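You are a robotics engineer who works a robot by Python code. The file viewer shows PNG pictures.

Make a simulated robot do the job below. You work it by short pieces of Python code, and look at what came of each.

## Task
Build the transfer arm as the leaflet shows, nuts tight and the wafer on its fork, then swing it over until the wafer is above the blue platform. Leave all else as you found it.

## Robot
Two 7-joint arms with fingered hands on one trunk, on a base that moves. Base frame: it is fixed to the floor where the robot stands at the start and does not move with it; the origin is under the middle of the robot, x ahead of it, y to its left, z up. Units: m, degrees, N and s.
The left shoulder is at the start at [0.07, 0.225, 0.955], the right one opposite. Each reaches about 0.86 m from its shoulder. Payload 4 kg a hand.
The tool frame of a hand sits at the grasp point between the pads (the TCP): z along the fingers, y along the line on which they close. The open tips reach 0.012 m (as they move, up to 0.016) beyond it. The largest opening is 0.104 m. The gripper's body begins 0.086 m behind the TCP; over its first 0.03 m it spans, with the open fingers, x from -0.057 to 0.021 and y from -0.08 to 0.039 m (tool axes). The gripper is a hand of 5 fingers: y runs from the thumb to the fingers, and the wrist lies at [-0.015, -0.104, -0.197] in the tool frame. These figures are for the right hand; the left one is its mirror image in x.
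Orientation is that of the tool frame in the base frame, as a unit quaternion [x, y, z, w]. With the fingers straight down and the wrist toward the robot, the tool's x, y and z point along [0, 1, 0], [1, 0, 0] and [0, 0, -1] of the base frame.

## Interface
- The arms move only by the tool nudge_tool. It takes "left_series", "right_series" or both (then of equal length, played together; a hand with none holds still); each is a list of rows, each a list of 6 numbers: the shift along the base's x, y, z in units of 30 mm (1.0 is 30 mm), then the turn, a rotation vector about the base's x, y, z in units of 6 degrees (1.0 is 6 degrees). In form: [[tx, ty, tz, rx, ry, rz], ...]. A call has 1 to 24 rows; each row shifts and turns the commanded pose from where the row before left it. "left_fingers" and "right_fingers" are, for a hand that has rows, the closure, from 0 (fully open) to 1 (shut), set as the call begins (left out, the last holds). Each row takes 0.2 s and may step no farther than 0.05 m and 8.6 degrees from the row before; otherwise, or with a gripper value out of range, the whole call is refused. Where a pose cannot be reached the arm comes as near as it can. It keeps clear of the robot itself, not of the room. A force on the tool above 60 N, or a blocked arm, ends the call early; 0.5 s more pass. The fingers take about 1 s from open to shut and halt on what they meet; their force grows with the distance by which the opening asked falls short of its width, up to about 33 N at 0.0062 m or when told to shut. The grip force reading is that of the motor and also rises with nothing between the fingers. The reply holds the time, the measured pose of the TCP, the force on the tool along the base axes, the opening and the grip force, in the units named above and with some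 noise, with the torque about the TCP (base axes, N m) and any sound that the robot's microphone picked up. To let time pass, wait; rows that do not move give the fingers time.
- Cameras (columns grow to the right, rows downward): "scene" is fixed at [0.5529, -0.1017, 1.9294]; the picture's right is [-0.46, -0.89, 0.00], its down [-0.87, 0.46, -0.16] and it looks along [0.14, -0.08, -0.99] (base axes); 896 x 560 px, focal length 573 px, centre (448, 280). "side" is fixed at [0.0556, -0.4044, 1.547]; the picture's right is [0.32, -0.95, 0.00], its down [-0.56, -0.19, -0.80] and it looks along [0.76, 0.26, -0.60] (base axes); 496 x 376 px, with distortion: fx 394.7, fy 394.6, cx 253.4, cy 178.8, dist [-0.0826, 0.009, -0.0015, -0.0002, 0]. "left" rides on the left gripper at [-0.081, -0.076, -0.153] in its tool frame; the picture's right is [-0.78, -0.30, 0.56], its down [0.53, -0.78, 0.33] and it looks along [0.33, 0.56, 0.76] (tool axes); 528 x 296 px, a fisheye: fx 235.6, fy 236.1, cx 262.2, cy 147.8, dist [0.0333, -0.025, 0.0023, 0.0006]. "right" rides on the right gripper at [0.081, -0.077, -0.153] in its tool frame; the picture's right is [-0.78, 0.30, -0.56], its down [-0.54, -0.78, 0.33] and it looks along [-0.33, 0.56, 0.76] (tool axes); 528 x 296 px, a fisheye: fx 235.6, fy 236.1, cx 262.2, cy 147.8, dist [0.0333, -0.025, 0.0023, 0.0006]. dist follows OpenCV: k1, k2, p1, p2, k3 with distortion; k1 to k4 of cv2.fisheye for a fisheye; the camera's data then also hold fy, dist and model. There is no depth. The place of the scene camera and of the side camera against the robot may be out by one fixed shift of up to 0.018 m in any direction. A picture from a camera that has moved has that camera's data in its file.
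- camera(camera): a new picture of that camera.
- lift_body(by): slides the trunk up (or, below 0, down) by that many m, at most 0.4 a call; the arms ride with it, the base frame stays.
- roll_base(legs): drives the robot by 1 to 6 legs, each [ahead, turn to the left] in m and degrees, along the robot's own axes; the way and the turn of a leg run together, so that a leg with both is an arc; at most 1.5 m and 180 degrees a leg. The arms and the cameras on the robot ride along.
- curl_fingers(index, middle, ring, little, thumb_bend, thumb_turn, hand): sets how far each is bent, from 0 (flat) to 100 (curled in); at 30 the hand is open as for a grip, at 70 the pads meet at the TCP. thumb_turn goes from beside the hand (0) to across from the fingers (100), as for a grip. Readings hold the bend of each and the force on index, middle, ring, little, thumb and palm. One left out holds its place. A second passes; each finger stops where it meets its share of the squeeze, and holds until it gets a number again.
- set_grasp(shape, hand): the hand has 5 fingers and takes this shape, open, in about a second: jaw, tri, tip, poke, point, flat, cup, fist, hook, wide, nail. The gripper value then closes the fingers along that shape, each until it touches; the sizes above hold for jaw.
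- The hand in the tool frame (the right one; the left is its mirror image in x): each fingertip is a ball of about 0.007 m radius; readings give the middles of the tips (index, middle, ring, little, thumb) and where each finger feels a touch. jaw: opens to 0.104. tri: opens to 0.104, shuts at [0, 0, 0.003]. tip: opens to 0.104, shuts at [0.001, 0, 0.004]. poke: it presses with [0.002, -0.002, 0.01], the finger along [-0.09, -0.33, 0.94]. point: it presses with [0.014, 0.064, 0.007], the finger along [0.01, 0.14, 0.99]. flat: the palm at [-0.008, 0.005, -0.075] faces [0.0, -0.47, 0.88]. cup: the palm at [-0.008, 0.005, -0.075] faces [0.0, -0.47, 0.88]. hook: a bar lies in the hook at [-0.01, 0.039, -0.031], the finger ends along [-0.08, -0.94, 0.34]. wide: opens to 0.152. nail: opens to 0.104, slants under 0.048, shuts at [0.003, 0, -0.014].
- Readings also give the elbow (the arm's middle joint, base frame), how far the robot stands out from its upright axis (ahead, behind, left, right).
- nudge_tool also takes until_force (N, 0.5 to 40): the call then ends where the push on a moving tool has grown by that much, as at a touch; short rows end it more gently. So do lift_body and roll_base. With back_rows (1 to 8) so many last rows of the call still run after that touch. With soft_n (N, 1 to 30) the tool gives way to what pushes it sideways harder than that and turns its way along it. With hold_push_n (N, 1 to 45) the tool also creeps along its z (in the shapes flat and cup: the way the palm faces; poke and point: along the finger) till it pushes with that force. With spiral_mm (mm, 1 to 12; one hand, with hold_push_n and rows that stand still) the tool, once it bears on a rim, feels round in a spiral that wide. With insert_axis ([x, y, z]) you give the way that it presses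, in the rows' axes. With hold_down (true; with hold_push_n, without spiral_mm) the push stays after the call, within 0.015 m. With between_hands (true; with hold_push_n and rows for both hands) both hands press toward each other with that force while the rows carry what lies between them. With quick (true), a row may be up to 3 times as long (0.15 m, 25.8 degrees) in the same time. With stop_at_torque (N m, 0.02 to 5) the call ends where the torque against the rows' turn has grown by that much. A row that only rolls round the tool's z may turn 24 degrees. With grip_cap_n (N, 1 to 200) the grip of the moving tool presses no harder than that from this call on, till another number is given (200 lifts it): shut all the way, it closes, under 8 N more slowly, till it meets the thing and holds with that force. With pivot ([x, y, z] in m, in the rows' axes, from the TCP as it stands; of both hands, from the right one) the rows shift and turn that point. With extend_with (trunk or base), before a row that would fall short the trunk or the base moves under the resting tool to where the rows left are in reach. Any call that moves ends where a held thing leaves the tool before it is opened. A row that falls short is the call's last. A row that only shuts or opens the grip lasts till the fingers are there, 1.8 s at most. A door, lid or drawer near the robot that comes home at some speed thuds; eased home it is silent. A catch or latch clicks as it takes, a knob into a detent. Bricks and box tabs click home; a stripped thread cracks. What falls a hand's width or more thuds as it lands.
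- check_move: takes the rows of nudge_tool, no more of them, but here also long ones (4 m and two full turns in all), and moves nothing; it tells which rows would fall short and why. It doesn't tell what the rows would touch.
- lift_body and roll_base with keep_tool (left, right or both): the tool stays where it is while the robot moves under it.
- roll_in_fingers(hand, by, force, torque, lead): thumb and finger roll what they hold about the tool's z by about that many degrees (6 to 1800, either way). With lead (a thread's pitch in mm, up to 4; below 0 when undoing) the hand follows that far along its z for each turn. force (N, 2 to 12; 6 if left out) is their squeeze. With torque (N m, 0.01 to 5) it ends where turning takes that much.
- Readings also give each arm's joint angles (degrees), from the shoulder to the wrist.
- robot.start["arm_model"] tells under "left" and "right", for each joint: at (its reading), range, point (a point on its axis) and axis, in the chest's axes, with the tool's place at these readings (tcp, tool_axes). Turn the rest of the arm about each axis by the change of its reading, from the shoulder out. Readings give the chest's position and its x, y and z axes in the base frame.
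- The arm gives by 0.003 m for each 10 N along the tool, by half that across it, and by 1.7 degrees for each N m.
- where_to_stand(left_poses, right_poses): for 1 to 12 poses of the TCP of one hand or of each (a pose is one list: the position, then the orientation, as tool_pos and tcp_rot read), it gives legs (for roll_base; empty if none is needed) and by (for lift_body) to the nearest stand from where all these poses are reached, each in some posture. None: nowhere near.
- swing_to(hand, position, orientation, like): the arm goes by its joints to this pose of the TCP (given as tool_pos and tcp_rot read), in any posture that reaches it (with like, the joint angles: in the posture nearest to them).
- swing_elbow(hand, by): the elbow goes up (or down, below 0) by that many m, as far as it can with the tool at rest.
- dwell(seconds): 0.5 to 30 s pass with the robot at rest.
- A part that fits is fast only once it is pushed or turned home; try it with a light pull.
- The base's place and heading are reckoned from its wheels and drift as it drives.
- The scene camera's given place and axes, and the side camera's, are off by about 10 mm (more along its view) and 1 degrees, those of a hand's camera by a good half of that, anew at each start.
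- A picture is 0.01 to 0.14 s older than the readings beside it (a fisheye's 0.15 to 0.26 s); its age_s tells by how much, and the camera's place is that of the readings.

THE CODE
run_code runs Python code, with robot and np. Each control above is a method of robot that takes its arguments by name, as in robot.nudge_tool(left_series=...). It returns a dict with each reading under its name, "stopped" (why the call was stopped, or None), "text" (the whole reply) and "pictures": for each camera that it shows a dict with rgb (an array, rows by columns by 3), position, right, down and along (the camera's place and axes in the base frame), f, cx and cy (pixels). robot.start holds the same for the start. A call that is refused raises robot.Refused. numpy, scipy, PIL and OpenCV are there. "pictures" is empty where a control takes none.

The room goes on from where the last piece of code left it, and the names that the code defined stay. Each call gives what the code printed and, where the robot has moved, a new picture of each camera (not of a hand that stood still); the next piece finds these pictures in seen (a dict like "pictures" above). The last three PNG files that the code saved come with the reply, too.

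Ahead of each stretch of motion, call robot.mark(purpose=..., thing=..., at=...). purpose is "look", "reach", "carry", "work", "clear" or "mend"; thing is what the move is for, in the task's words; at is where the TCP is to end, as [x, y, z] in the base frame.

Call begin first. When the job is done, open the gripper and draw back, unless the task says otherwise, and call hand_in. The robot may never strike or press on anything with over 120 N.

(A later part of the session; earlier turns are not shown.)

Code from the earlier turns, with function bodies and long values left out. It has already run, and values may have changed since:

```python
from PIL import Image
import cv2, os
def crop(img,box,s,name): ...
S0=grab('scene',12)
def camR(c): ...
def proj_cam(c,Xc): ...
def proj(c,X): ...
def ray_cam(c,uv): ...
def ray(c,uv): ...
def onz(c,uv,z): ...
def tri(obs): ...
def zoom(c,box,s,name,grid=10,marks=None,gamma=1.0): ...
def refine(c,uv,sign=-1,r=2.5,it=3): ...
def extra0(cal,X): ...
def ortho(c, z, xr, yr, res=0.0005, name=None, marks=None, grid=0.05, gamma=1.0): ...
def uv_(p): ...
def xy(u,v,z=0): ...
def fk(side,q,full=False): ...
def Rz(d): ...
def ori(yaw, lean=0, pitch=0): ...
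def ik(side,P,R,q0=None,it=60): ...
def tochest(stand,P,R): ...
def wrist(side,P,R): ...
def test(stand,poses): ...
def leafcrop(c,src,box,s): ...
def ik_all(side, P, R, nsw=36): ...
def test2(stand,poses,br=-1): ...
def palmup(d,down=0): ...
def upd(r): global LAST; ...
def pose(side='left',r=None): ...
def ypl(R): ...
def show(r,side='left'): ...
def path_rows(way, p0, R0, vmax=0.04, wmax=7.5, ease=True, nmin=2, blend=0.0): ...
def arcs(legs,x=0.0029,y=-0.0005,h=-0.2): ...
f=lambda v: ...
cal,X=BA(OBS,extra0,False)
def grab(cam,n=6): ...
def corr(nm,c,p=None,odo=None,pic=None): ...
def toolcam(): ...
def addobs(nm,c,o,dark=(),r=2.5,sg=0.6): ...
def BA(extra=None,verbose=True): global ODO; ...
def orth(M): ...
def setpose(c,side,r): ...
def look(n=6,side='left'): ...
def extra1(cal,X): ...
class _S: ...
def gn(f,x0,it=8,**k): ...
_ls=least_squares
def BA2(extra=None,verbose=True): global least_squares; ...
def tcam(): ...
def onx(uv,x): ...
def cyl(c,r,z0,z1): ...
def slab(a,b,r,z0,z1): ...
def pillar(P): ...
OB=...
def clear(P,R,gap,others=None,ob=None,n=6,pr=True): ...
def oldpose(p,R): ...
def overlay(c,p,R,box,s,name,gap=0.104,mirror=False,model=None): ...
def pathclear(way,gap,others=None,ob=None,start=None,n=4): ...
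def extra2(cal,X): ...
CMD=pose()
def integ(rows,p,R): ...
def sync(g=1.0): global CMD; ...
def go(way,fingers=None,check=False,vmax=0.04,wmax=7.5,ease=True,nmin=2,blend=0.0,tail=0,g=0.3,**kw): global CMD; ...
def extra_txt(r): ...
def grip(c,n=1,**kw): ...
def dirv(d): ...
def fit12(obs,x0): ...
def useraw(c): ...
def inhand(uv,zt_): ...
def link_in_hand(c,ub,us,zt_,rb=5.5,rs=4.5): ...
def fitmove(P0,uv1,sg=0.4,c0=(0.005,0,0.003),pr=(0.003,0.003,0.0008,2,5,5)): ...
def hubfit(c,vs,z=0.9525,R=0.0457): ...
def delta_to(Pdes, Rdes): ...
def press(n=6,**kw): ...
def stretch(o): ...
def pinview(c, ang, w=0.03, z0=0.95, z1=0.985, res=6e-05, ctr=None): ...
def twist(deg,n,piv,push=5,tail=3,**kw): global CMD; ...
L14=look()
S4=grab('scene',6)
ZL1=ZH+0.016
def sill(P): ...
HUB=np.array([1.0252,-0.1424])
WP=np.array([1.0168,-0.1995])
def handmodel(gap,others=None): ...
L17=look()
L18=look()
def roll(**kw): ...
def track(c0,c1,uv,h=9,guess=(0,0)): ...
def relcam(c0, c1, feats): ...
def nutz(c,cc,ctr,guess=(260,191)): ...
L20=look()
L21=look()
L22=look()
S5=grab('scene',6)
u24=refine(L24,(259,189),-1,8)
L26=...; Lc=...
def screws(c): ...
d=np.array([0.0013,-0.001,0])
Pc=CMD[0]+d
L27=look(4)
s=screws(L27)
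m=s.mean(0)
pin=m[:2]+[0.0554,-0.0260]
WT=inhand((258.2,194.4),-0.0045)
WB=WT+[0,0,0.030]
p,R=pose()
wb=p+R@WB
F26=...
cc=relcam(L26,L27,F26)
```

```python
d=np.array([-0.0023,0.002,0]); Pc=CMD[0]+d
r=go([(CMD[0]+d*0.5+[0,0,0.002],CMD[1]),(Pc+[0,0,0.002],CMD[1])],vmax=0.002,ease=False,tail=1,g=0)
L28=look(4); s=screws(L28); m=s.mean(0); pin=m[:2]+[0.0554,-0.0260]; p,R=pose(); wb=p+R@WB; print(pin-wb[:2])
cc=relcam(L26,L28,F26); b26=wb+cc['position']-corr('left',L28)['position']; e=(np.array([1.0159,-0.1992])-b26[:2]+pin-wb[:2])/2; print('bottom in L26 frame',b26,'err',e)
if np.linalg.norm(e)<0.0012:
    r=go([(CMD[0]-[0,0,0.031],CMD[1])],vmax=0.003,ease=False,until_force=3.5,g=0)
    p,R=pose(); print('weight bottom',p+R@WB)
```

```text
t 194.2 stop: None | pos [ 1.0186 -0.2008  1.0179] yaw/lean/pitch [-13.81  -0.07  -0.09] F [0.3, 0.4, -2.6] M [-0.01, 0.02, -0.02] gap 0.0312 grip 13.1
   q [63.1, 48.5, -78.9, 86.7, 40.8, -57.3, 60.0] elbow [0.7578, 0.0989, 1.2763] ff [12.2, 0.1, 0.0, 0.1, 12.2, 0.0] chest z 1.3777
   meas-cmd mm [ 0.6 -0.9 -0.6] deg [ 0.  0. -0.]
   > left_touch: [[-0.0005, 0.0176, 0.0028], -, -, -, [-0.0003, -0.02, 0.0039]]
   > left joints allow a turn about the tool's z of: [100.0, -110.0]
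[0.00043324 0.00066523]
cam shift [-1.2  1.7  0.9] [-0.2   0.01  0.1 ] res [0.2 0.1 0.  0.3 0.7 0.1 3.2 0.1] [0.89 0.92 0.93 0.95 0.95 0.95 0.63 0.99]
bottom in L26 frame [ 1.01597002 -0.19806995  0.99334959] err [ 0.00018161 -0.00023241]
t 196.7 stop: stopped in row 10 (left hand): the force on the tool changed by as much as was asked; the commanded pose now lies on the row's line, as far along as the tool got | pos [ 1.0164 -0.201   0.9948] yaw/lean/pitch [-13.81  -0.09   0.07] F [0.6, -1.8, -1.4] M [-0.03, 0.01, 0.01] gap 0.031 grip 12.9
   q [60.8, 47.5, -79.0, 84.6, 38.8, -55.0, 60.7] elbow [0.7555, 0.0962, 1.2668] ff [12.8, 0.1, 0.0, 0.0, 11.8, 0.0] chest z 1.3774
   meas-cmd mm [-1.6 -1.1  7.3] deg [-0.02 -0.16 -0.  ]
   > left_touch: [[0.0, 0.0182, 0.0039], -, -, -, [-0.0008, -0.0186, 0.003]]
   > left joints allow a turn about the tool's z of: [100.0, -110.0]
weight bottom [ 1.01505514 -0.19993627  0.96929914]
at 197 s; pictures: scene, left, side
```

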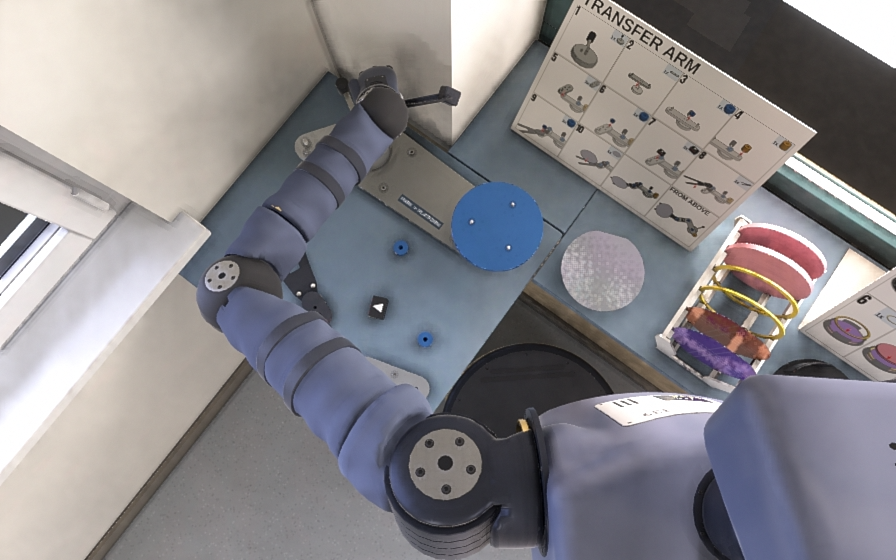

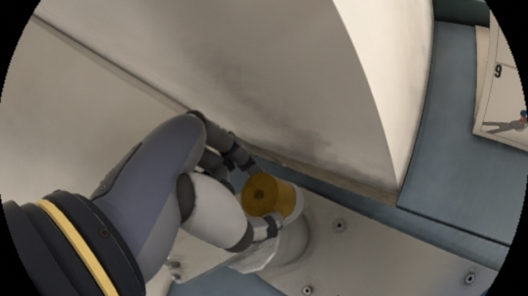

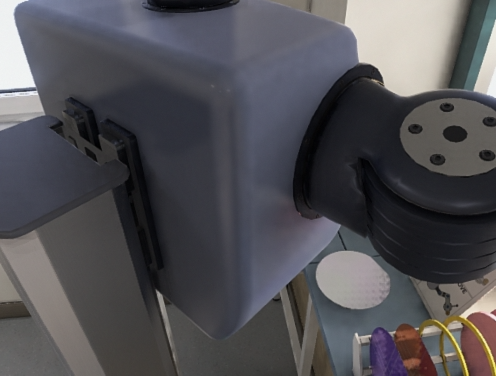

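```python
robot.mark(purpose="work",thing="brass weight",at=pose()[0].tolist())
r=press(6,hold_push_n=9)
p,R=pose(); print('weight bottom',p+R@WB)
L29=look(4); print(refine(L29,u24,-1,8)); zoom(L29,(170,120,380,296),6,'a.png',10,gamma=0.8);
```

```text
t 198.1 stop: None | pos [ 1.0164 -0.1991  0.9939] yaw/lean/pitch [-13.97   0.03   0.41] F [-1.2, -1.8, 7.0] M [-0.06, 0.01, 0.02] gap 0.0308 grip 12.9
   q [60.5, 47.3, -78.9, 84.2, 38.4, -54.5, 60.8] elbow [0.7539, 0.0908, 1.2635] ff [13.3, 0.0, 0.0, 0.0, 13.3, 0.0] chest z 1.3776
   > left_mean force: [-0.55, -1.93, 4.12]
   > left_touch: [[0.0, 0.018, 0.0042], -, -, -, [-0.0005, -0.019, 0.0031]]
   > left joints allow a turn about the tool's z of: [100.0, -110.0]
weight bottom [ 1.0151925  -0.19812157  0.96838886]
[258.08699197 193.93705516]
at 198 s; pictures: scene, side, a.png
```

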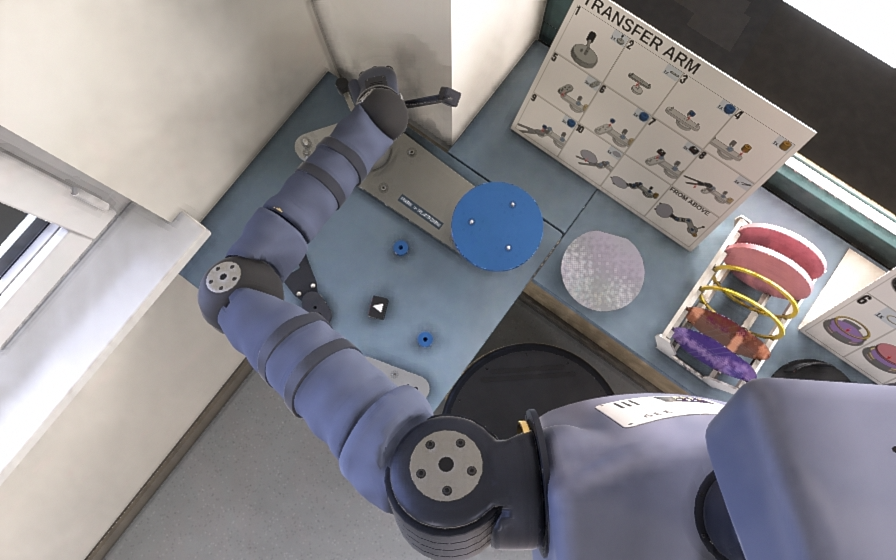

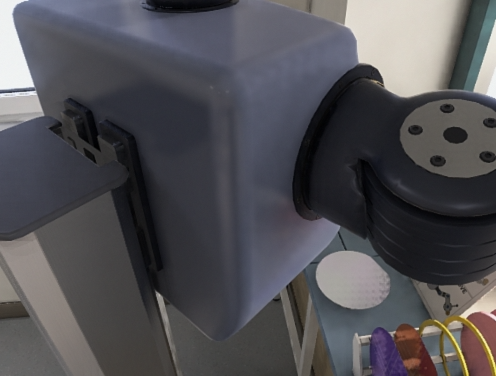

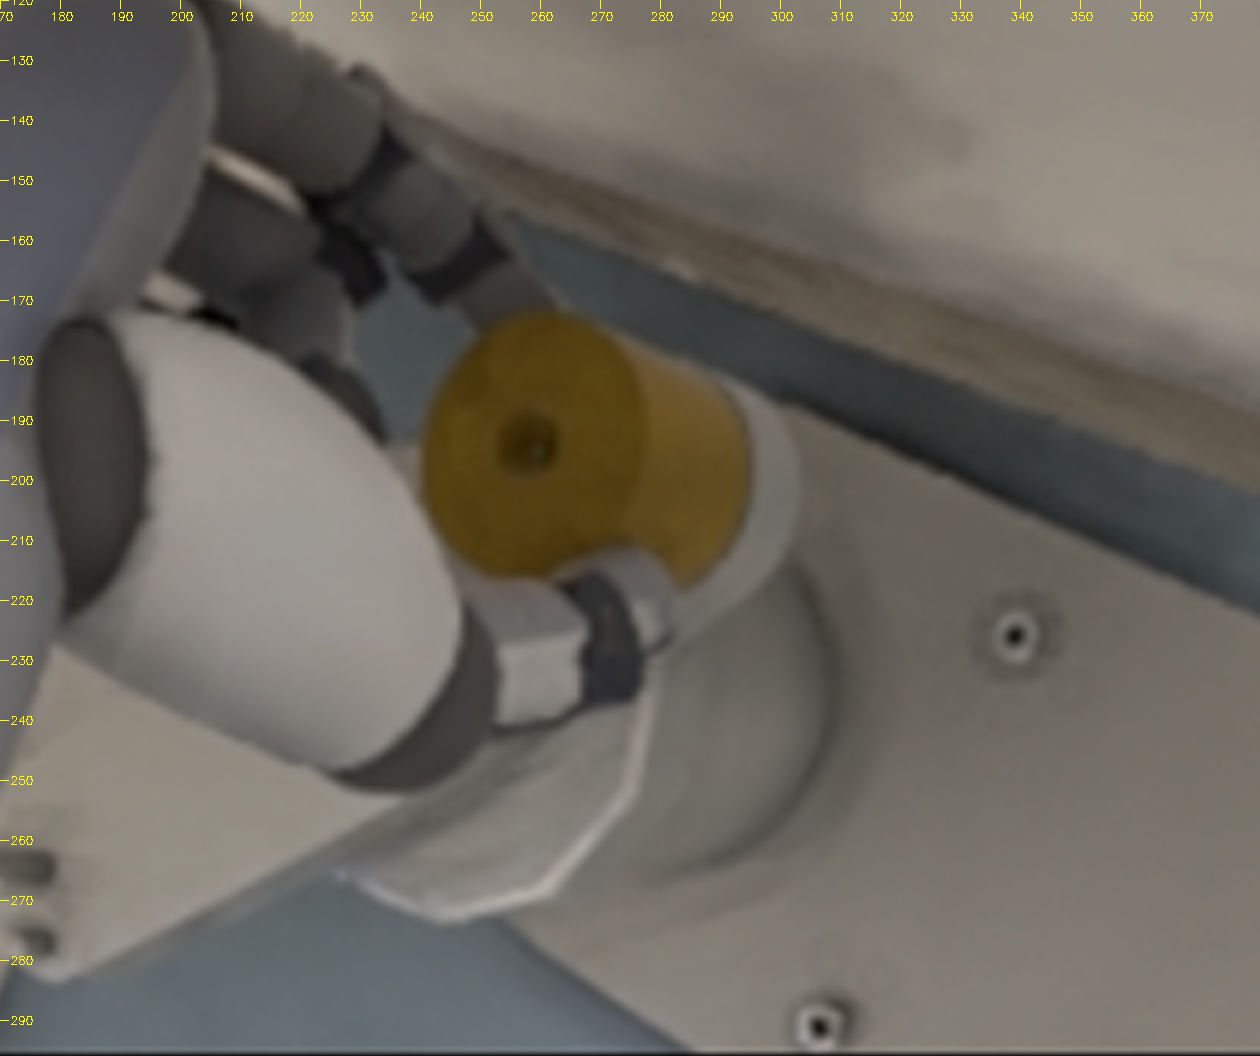

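```python
print('L1 ends before/after tightening',[np.round(track(S4,S5,q,6)[0]-q,2) for q in[(305.5,146),(391,115),(342,85)]])
OB['weight']=cyl(WP,0.02,ZL1,ZL1+0.03); OB.pop('L1pin',None)
S=corr('scene',S0); l2s=onz(S,(363.2,368.2),0.871+0.022); a2=np.degrees(np.arctan2(*(l2s-X['L2b'])[1::-1])); print(l2s,X['L2b'],a2)
G2=np.array([*(X['L2b']+0.024*dirv(a2))[:2],0.8708]); Rg=ori(a2-90)
way=[(CMD[0]+[0,0.002,0.04],CMD[1]),((0.93,-0.15,1.04),ori(-18)),((0.66,-0.005,0.95),ori(-45)),(G2+[0,0,0.042],Rg)]
pathclear(way,0.054,'tip'); rr=go(way+[(G2,Rg)],check=True)
if 'every row' in rr['text']:
    robot.mark(purpose="clear",thing="brass weight",at=(CMD[0]+[0,0,0.04]).tolist())
    grip(0.48); sync(0.7)
    robot.mark(purpose="reach",thing="short link",at=G2.tolist())
    r=go(way,blend=0.8)
    r=upd(robot.set_grasp(shape='jaw',hand='left')); show(r); sync(0.3)
    L30=look(); Lc=corr('left',L30)
    zoom(L30,(170,100,400,296),6,'a.png',10,marks=proj(Lc,[X['L2b'],X['L2s'],l2s]),gamma=0.9)
```

```text
L1 ends before/after tightening [array([-0.33, -0.67]), array([0.17, 0.33]), array([ 0.  , -0.17])]
[0.64771757 0.05011706 0.893     ] [ 0.57305278 -0.01519923  0.87070962] 41.17923285408945
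[(6.7, 'weight', 'idxtip', [1.016, -0.199, 1.004]), (22.3, 'pillar', 'idxPIP', [1.016, -0.199, 1.004]), (26.9, 'L1', 'idxtip', [1.016, -0.199, 1.004]), (42.0, 'hub', 'thtip', [1.016, -0.199, 1.004])]
16 rows: every row is in reach
left fingertips at the last pose, as now bent (base frame): [[0.606, -0.016, 0.861], [0.597, 0.008, 0.925], [0.608, 0.021, 0.932], [0.616, 0.029, 0.936], [0.576, 0.019, 0.863]]
t 201.0 stop: None | pos [ 1.0172 -0.2017  0.9946] yaw/lean/pitch [-13.97   0.03   0.41] F [0.1, -0.3, -0.2] M [0.0, -0.01, -0.02] gap 0.0541 grip 0.1
   q [60.5, 47.3, -78.8, 84.5, 38.3, -54.8, 60.8] elbow [0.7532, 0.0953, 1.2634] ff [0.0, 0.1, 0.1, 0.0, 0.0, 0.0] chest z 1.3775
   tips [[0.0006, 0.0338, 0.0036], [0.0087, -0.0042, -0.0471], [0.025, -0.0055, -0.0569], [0.0359, -0.008, -0.0633], [0.0004, -0.0348, 0.0027]]
   > left_mean force: [-0.29, -0.31, -0.22]
   > left joints allow a turn about the tool's z of: [100.0, -110.0]
t 204.6 stop: None | pos [0.5906 0.0018 0.9048] yaw/lean/pitch [-48.52  -0.35  -0.6 ] F [0.3, -0.3, -0.3] M [0.0, 0.01, -0.02] gap 0.0544 grip 0.1
   q [18.2, 87.8, -106.9, 129.9, -55.2, -39.8, 108.9] elbow [0.6099, 0.265, 1.3466] ff [0.1, 0.0, 0.1, 0.0, 0.1, 0.0] chest z 1.3774
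   meas-cmd mm [-0.5  1.2 -8. ] deg [0.68 0.13 0.3 ]
   > left joints allow a turn about the tool's z of: [30.0, -120.0]
t 205.5 stop: None | pos [0.5909 0.0017 0.905 ] yaw/lean/pitch [-48.67  -0.2   -0.54] F [0.2, -0.8, 0.4] M [0.02, -0.03, 0.0] gap 0.0925 grip 0.1
   q [18.3, 87.9, -106.9, 129.9, -55.1, -39.7, 108.8] elbow [0.6099, 0.265, 1.3466] ff [0.0, 0.0, 0.1, 0.0, 0.0, 0.0] chest z 1.3774
at 206 s; pictures: scene, left, side, a.png
```

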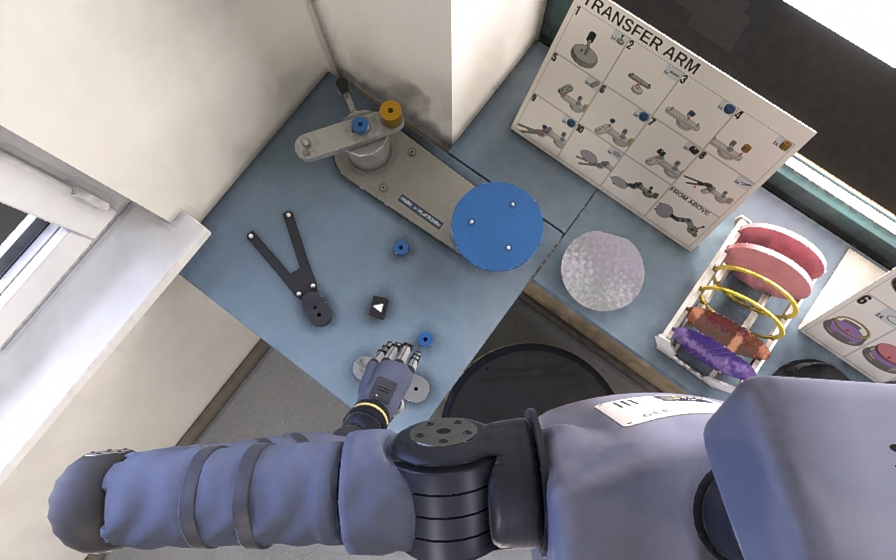

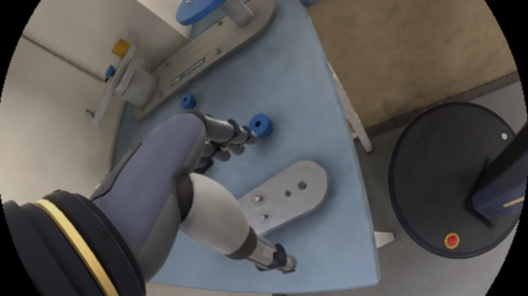

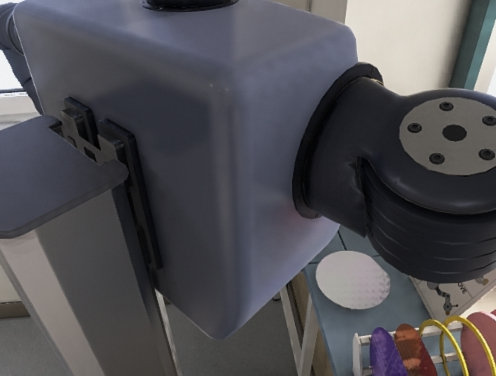

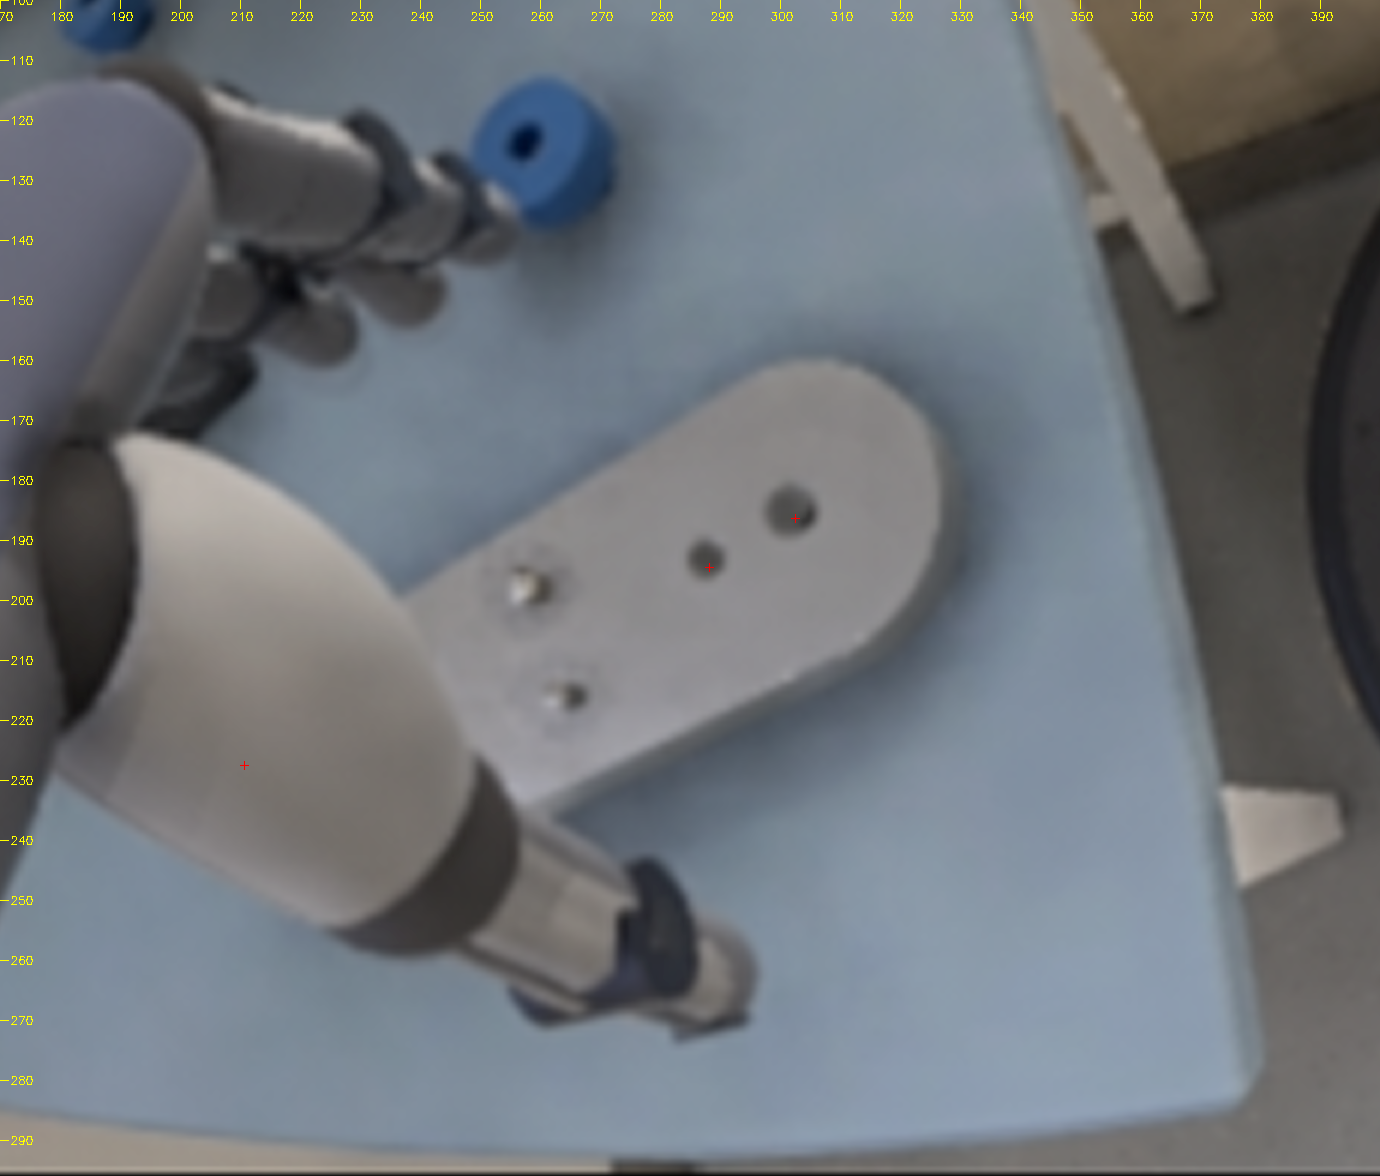

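```python
S6=grab('scene',6)
sync(1.0); zt2=0.871
b=onz(Lc,refine(L30,(302,185),-1,5.5),zt2); s=onz(Lc,refine(L30,(287.7,193),-1,4.5),zt2); pa=onz(Lc,(259,198.3),zt2+0.002); pb=onz(Lc,(265,216),zt2+0.002)
a2c=np.degrees(np.arctan2(*(s-b)[1::-1])); a2p=np.degrees(np.arctan2(*((pa+pb)/2-b)[1::-1])); print(b,s,np.linalg.norm(s-b),a2c,a2p,'pins',np.round(Rz(-a2p)@(pa-b),4),np.round(Rz(-a2p)@(pb-b),4))
a2=(a2c+a2p+a2)/3
G2=np.array([*(b+0.024*dirv(a2))[:2],0.871]); Rg=ori(a2-90)
r=go([(G2+[0,0,0.018],Rg),(G2,Rg)],fingers=0.42,vmax=0.008,tail=2)
p,R=pose()
if abs(p[2]-0.871)<0.0018 and max(r['left_finger forces'])<1:
    r=grip(1.0,n=1,grip_cap_n=24)
    L31=look(); zoom(L31,(170,100,400,296),6,'a.png',10,gamma=0.9)
```

```text
[ 0.57378285 -0.01595957  0.871     ] [ 0.58604775 -0.00576301  0.871     ] 0.015949845599057412 39.738848027414775 40.883540187169004 pins [ 0.0457 -0.0098  0.002 ] [0.0456 0.0098 0.002 ]
t 207.6 stop: None | pos [ 0.5929 -0.      0.8731] yaw/lean/pitch [-49.65   0.08   0.22] F [0.4, 0.3, -0.4] M [-0.02, -0.01, 0.02] gap 0.0591 grip 0.1
   q [23.7, 82.7, -113.3, 123.8, -58.2, -40.2, 113.0] elbow [0.6162, 0.2562, 1.3185] ff [0.1, 0.0, 0.0, 0.0, 0.1, 0.0] chest z 1.376
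   meas-cmd mm [0.9 0.3 2.1] deg [-0.21 -0.08 -0.25]
   > left_mean force: [-0.22, -0.09, -0.06]
   > left joints allow a turn about the tool's z of: [30.0, -130.0]
at 208 s; pictures: scene, left, side
```

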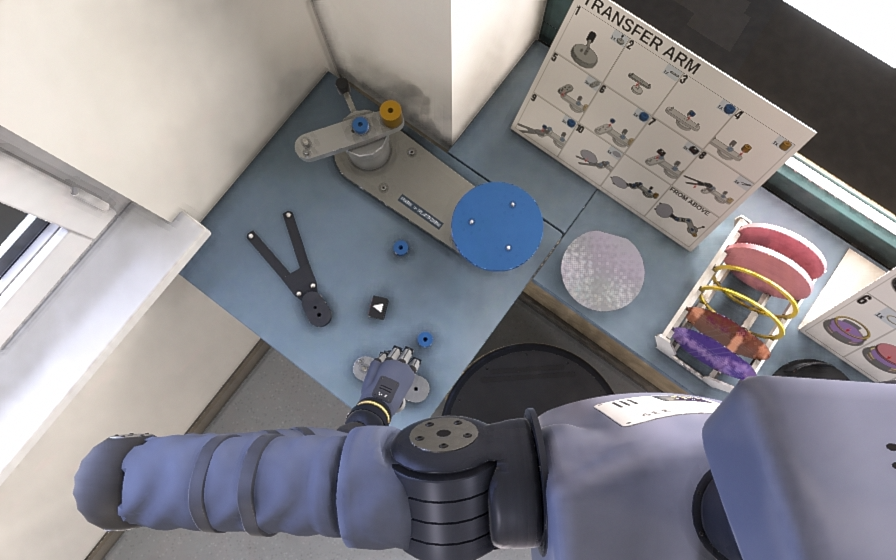

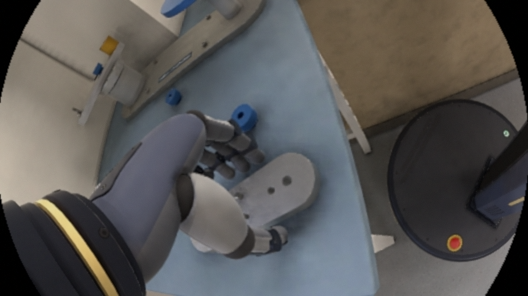

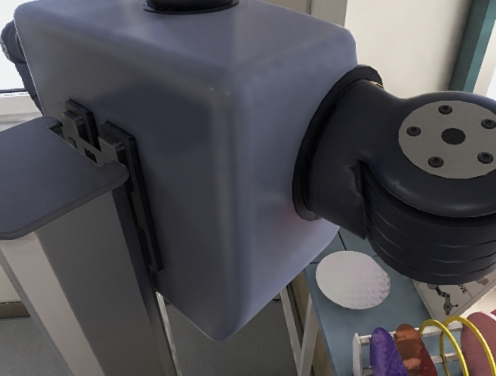

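```python
r=go([(CMD[0]-[0,0,0.0022],CMD[1])],vmax=0.003,ease=False,nmin=1,tail=1)
r=grip(1.0,n=2,grip_cap_n=24)
L31=look(); zoom(L31,(170,100,400,296),6,'a.png',10,gamma=0.9);
```

```text
t 208.1 stop: None | pos [5.920e-01 5.000e-04 8.703e-01] yaw/lean/pitch [-49.65   0.08   0.22] F [-0.4, -0.1, -0.3] M [0.01, 0.0, 0.0] gap 0.0591 grip 0.0
   q [23.5, 82.3, -113.3, 123.4, -58.3, -40.3, 113.2] elbow [0.614, 0.2579, 1.3173] ff [0.1, 0.0, 0.0, 0.0, 0.1, 0.1] chest z 1.376
   meas-cmd mm [-0.3  0.7  0.9] deg [-0.15 -0.06 -0.18]
   > left joints allow a turn about the tool's z of: [30.0, -140.0]
t 209.7 stop: None | pos [5.921e-01 7.000e-04 8.704e-01] yaw/lean/pitch [-4.965e+01  4.000e-02  1.100e-01] F [1.1, 0.0, 0.4] M [0.03, 0.02, 0.02] gap 0.0384 grip 24.0
   q [23.6, 82.4, -113.3, 123.4, -58.3, -40.2, 113.1] elbow [0.614, 0.2579, 1.3173] ff [12.1, 6.2, 3.3, 0.0, 21.7, 0.0] chest z 1.3761
   tips [[-0.0053, 0.0284, 0.0038], [0.0104, 0.0267, 0.0039], [0.0287, 0.026, 0.0016], [0.0433, 0.0239, -0.0121], [-0.001, -0.028, 0.0033]]
   > left_mean force: [0.24, 0.06, 0.0]
   > left_touch: [[-0.0057, 0.0249, 0.0041], [0.0112, 0.0229, 0.0033], [0.0263, 0.0226, 0.0014], -, [-0.0011, -0.0237, 0.0036]]
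   > left joints allow a turn about the tool's z of: [30.0, -140.0]
at 210 s; pictures: scene, left, side, a.png
```

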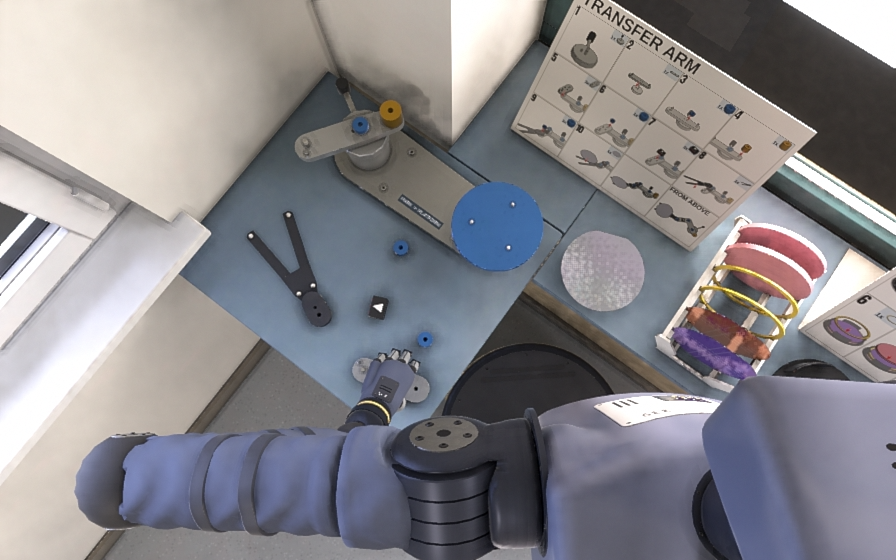

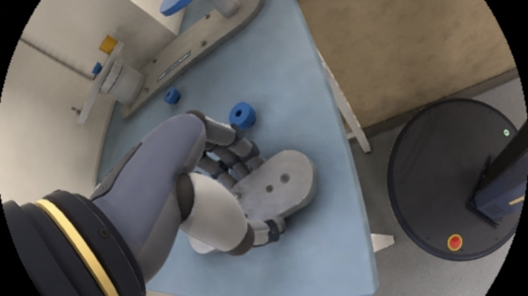

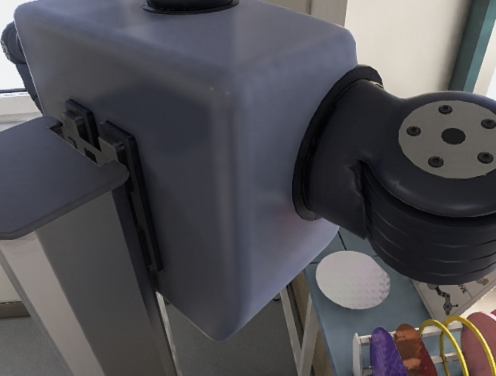

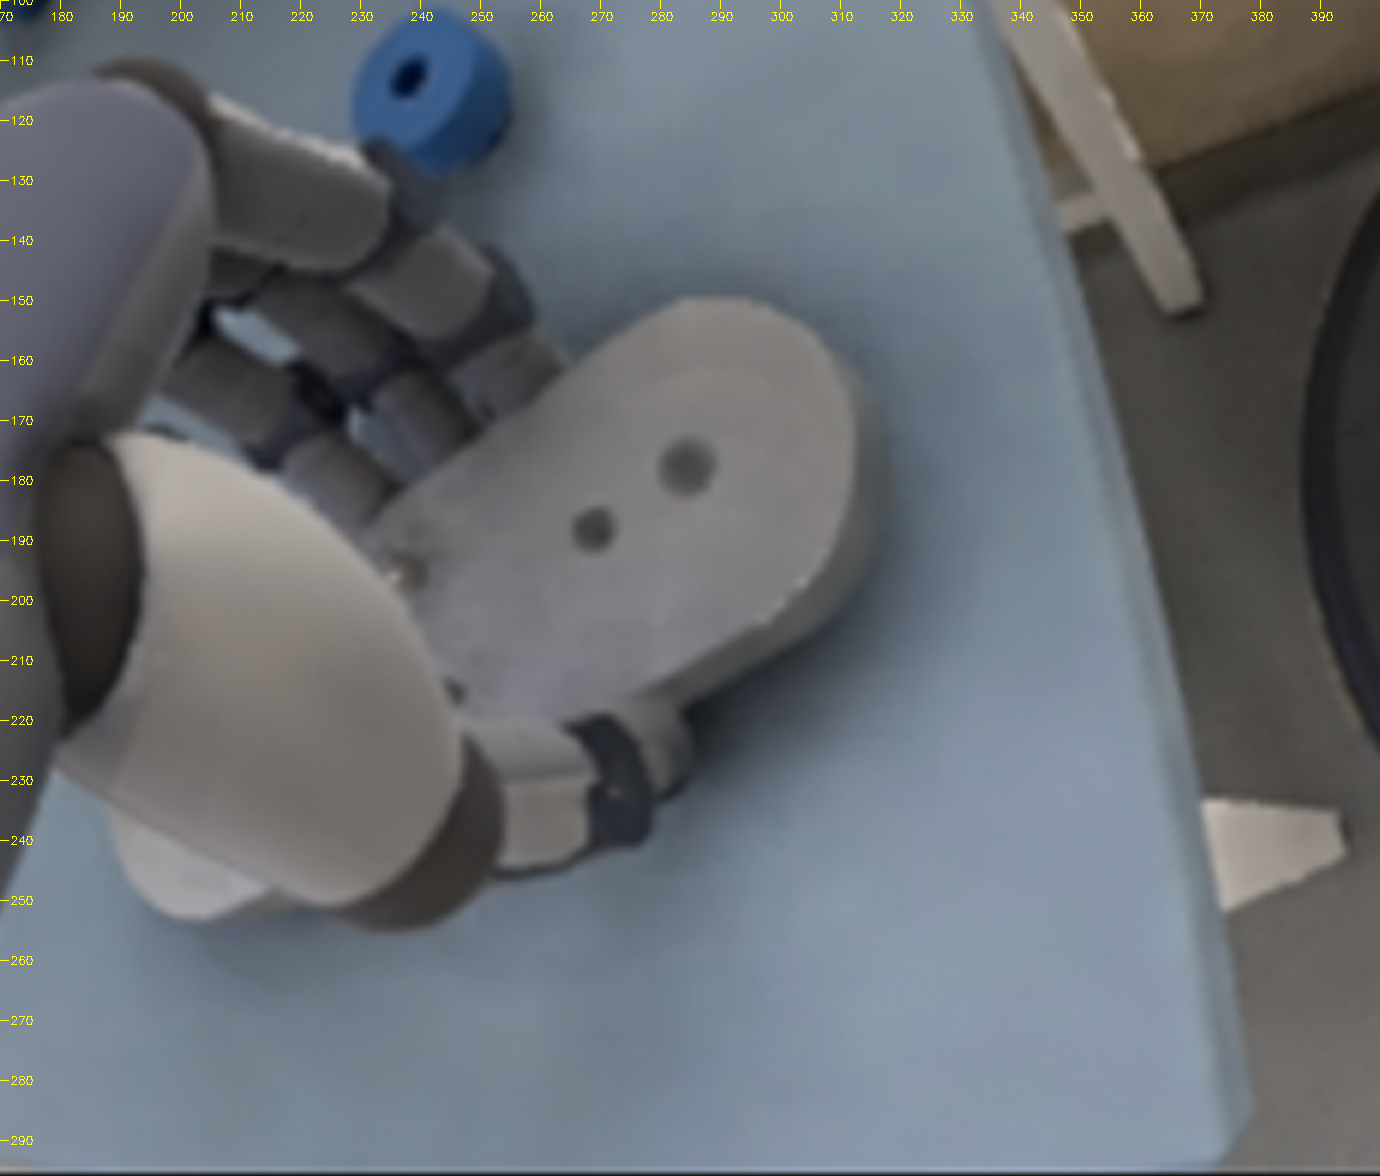

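```python
B,S_=link_in_hand(L31,(284.6,177.7),(269,188.3),-0.0008,rb=6,rs=4.5)
E1=np.array([1.0378,-0.0424]); A2=151.5
Rp=ori(A2-90); Hb=B+[0,0,0.014]
Pp=np.array([*E1,ZL1+0.037])-Rp@Hb+0.03*dirv(A2)
way=[(CMD[0]+[0.01,0,0.04],CMD[1]),((0.72,0.0,0.965),ori(-25)),((0.90,0.0,1.022),ori(35)),(Pp,Rp)]
pathclear(way,0.046); rr=go(way,check=True)
if 'every row' in rr['text']:
    robot.mark(purpose="carry",thing="short link",at=(Pp-0.03*dirv(A2)-[0,0,0.037]).tolist())
    r=go(way,blend=0.8,vmax=0.032,wmax=7,tail=3)
    L32=look(); Lc=corr('left',L32)
    link_in_hand(L32,(284.6,177.7),(269,188.3),-0.0008,rb=6,rs=4.5)
    DW=E1+0.016*dirv(A2)[:2]
    zoom(L32,(170,100,450,296),5.5,'a.png',10,marks=proj(Lc,[[*E1,ZL1],[*E1,ZL1+0.024],[*DW,ZL1],[*DW,ZL1+0.009],[*HUB,ZL1+0.017],[*WP,ZL1+0.03]]),gamma=0.9)
```

```text
px [284.44 177.83] [268.9  188.26] hole [-0.0245  0.0008 -0.0008] spacing 0.016 angle from tool x -2.76
[(12.0, 'table', 'midtip', [0.595, 0.001, 0.88]), (49.0, 'L1stud', 'idxtip', [0.99, -0.017, 1.018]), (49.4, 'L1', 'idxtip', [0.99, -0.017, 1.018]), (81.2, 'hub', 'thtip', [0.99, -0.017, 1.018])]
18 rows: every row is in reach
left fingertips at the last pose, as now bent (base frame): [[1.008, 0.005, 1.015], [0.993, 0.012, 1.015], [0.977, 0.02, 1.018], [0.963, 0.025, 1.031], [0.977, -0.042, 1.016]]
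t 214.4 stop: None | pos [ 0.9907 -0.0174  1.018 ] yaw/lean/pitch [ 6.118e+01 -6.000e-02  2.200e-01] F [-0.1, -0.7, -2.9] M [-0.02, -0.03, 0.04] gap 0.0371 grip 24.2
   q [58.6, 55.4, -74.0, 87.7, 40.0, -96.4, 117.6] elbow [0.7387, 0.1339, 1.2792] ff [11.9, 6.7, 4.1, 0.0, 22.6, 0.0] chest z 1.3792
   meas-cmd mm [ 1.2 -0.3  0.3] deg [ 0.22 -0.06 -0.32]
   > left_mean force: [0.03, 0.21, -2.53]
   > left_touch: [[-0.0063, 0.0245, 0.0041], [0.0115, 0.0226, 0.0038], [0.0266, 0.0217, 0.0001], -, [0.0002, -0.0242, 0.0034]]
   > left joints allow a turn about the tool's z of: [90.0, -90.0]
px [284.02 178.83] [268.6  189.12] hole [-0.0238  0.0003 -0.0008] spacing 0.0158 angle from tool x -2.69
at 214 s; pictures: scene, left, side, a.png
```

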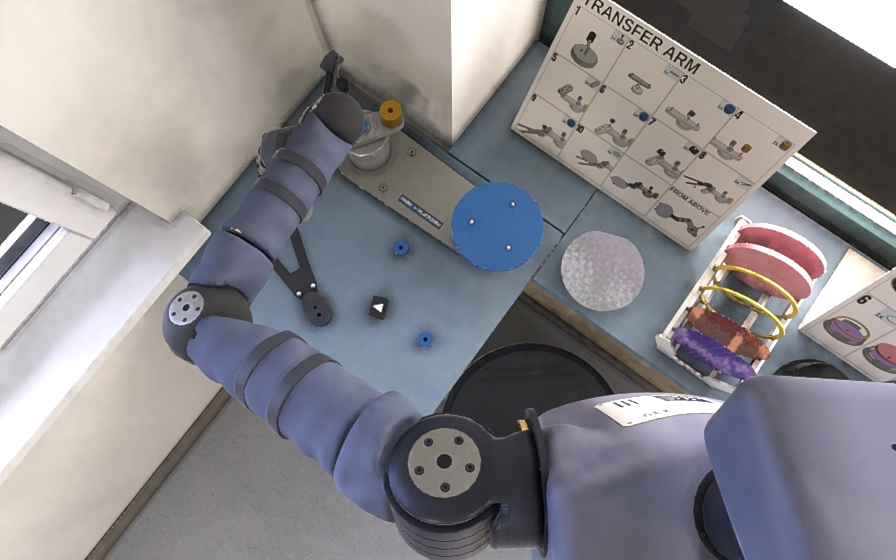

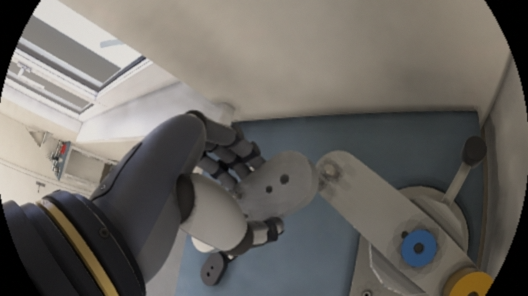

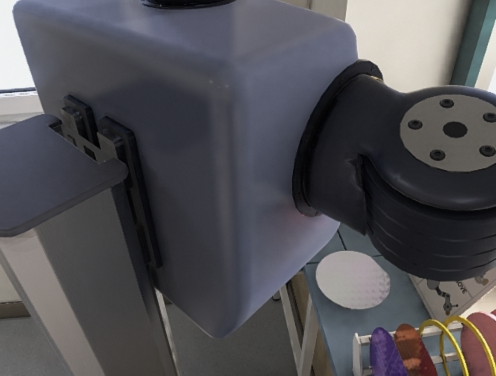

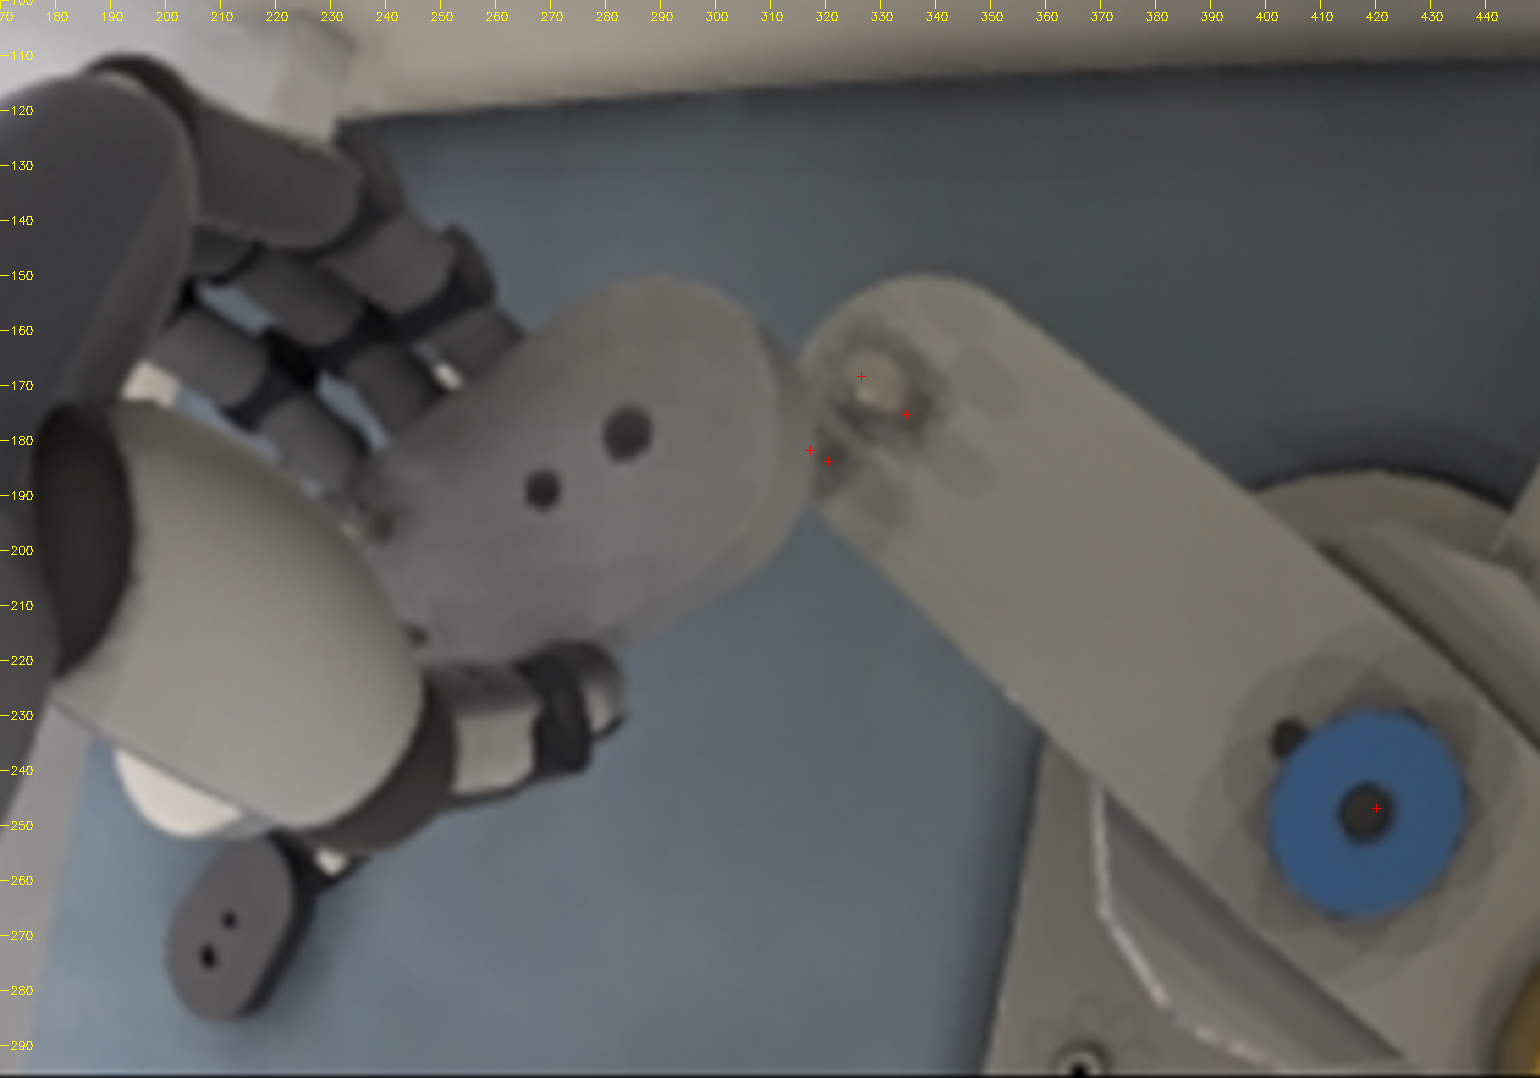

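```python
def edgepts(c,ctr,R,z,a0,a1,n=25,w=0.004,sign=None,ch=None,cc=None):
    # radial edge search in the plane z
    cc=cc or corr('left',c); g=c['f32'] if ch is None else c['f32']@np.array(ch,np.float32)[:,None]; out=[]
    for a in np.linspace(a0,a1,n):
        rs=np.arange(R-w,R+w,0.0001); P=np.array([*ctr[:2],z])+np.outer(rs,dirv(a)); uv=proj(cc,P).astype(np.float32)
        v=cv2.remap(g,uv[:,0][None],uv[:,1][None],cv2.INTER_CUBIC)[0].reshape(len(rs),-1)
        from scipy.ndimage import gaussian_filter1d
        d=gaussian_filter1d(v,4,axis=0,order=1); m=np.linalg.norm(d,axis=1) if sign is None else sign*d.sum(1)
        out.append(P[np.argmax(m)][:2])
    return np.array(out)
def circfit(P,R=None):
    f=(lambda x:(np.linalg.norm(P-x[:2],axis=1)-(R or x[2]))*1000+0*x[2])
    s=_ls(f,[*P.mean(0)*0+(P.mean(0)),0.02],x_scale=1e-3,loss='soft_l1',f_scale=0.3); return s.x,np.round(np.abs(f(s.x)).mean(),2)
def circ(c,ctr,R,z,a0,a1,fixR=None,**k):
    ctr=np.array(ctr[:2])
    for i in range(2):
        P=edgepts(c,ctr,R,z,a0,a1,**k); f=lambda x:(np.linalg.norm(P-x[:2],axis=1)-(fixR or x[2]))*1000+1e-6*x[2]
        s=_ls(f,[*ctr,R],x_scale=1e-3,loss='soft_l1',f_scale=0.3); ctr=s.x[:2]; R=fixR or s.x[2]
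    print('circle',np.round(ctr,4),round(R,4),'res',np.round(np.abs(f(s.x)).mean(),2)); return ctr,R
c14,R14=circ(L14,E1,0.023,ZL1,0,165); circ(L32,E1,R14,ZL1,0,100,fixR=R14)
a=zoom(L32,(305,150,355,200),14,None,10); 
o=ortho(corr('left',L14),ZL1,(1.005,1.065),(-0.07,-0.01),0.06/700,None,grid=0.01)[:700,:700]
Image.fromarray(np.hstack([stretch(a),stretch(o)])).save('a.png')
Image.fromarray(np.vstack([np.hstack([zoom(c,(180,225,240,265),10,None,10) for c in(L31,L32)]),np.hstack([zoom(c,(265,145,325,205),10,None,10) for c in(L31,L32)])])).save('b.png')
```

```text
circle [ 1.0371 -0.0433] 0.0242 res 0.08
circle [ 1.0393 -0.0424] 0.0242 res 0.16
at 214 s; pictures: a.png, b.png
```

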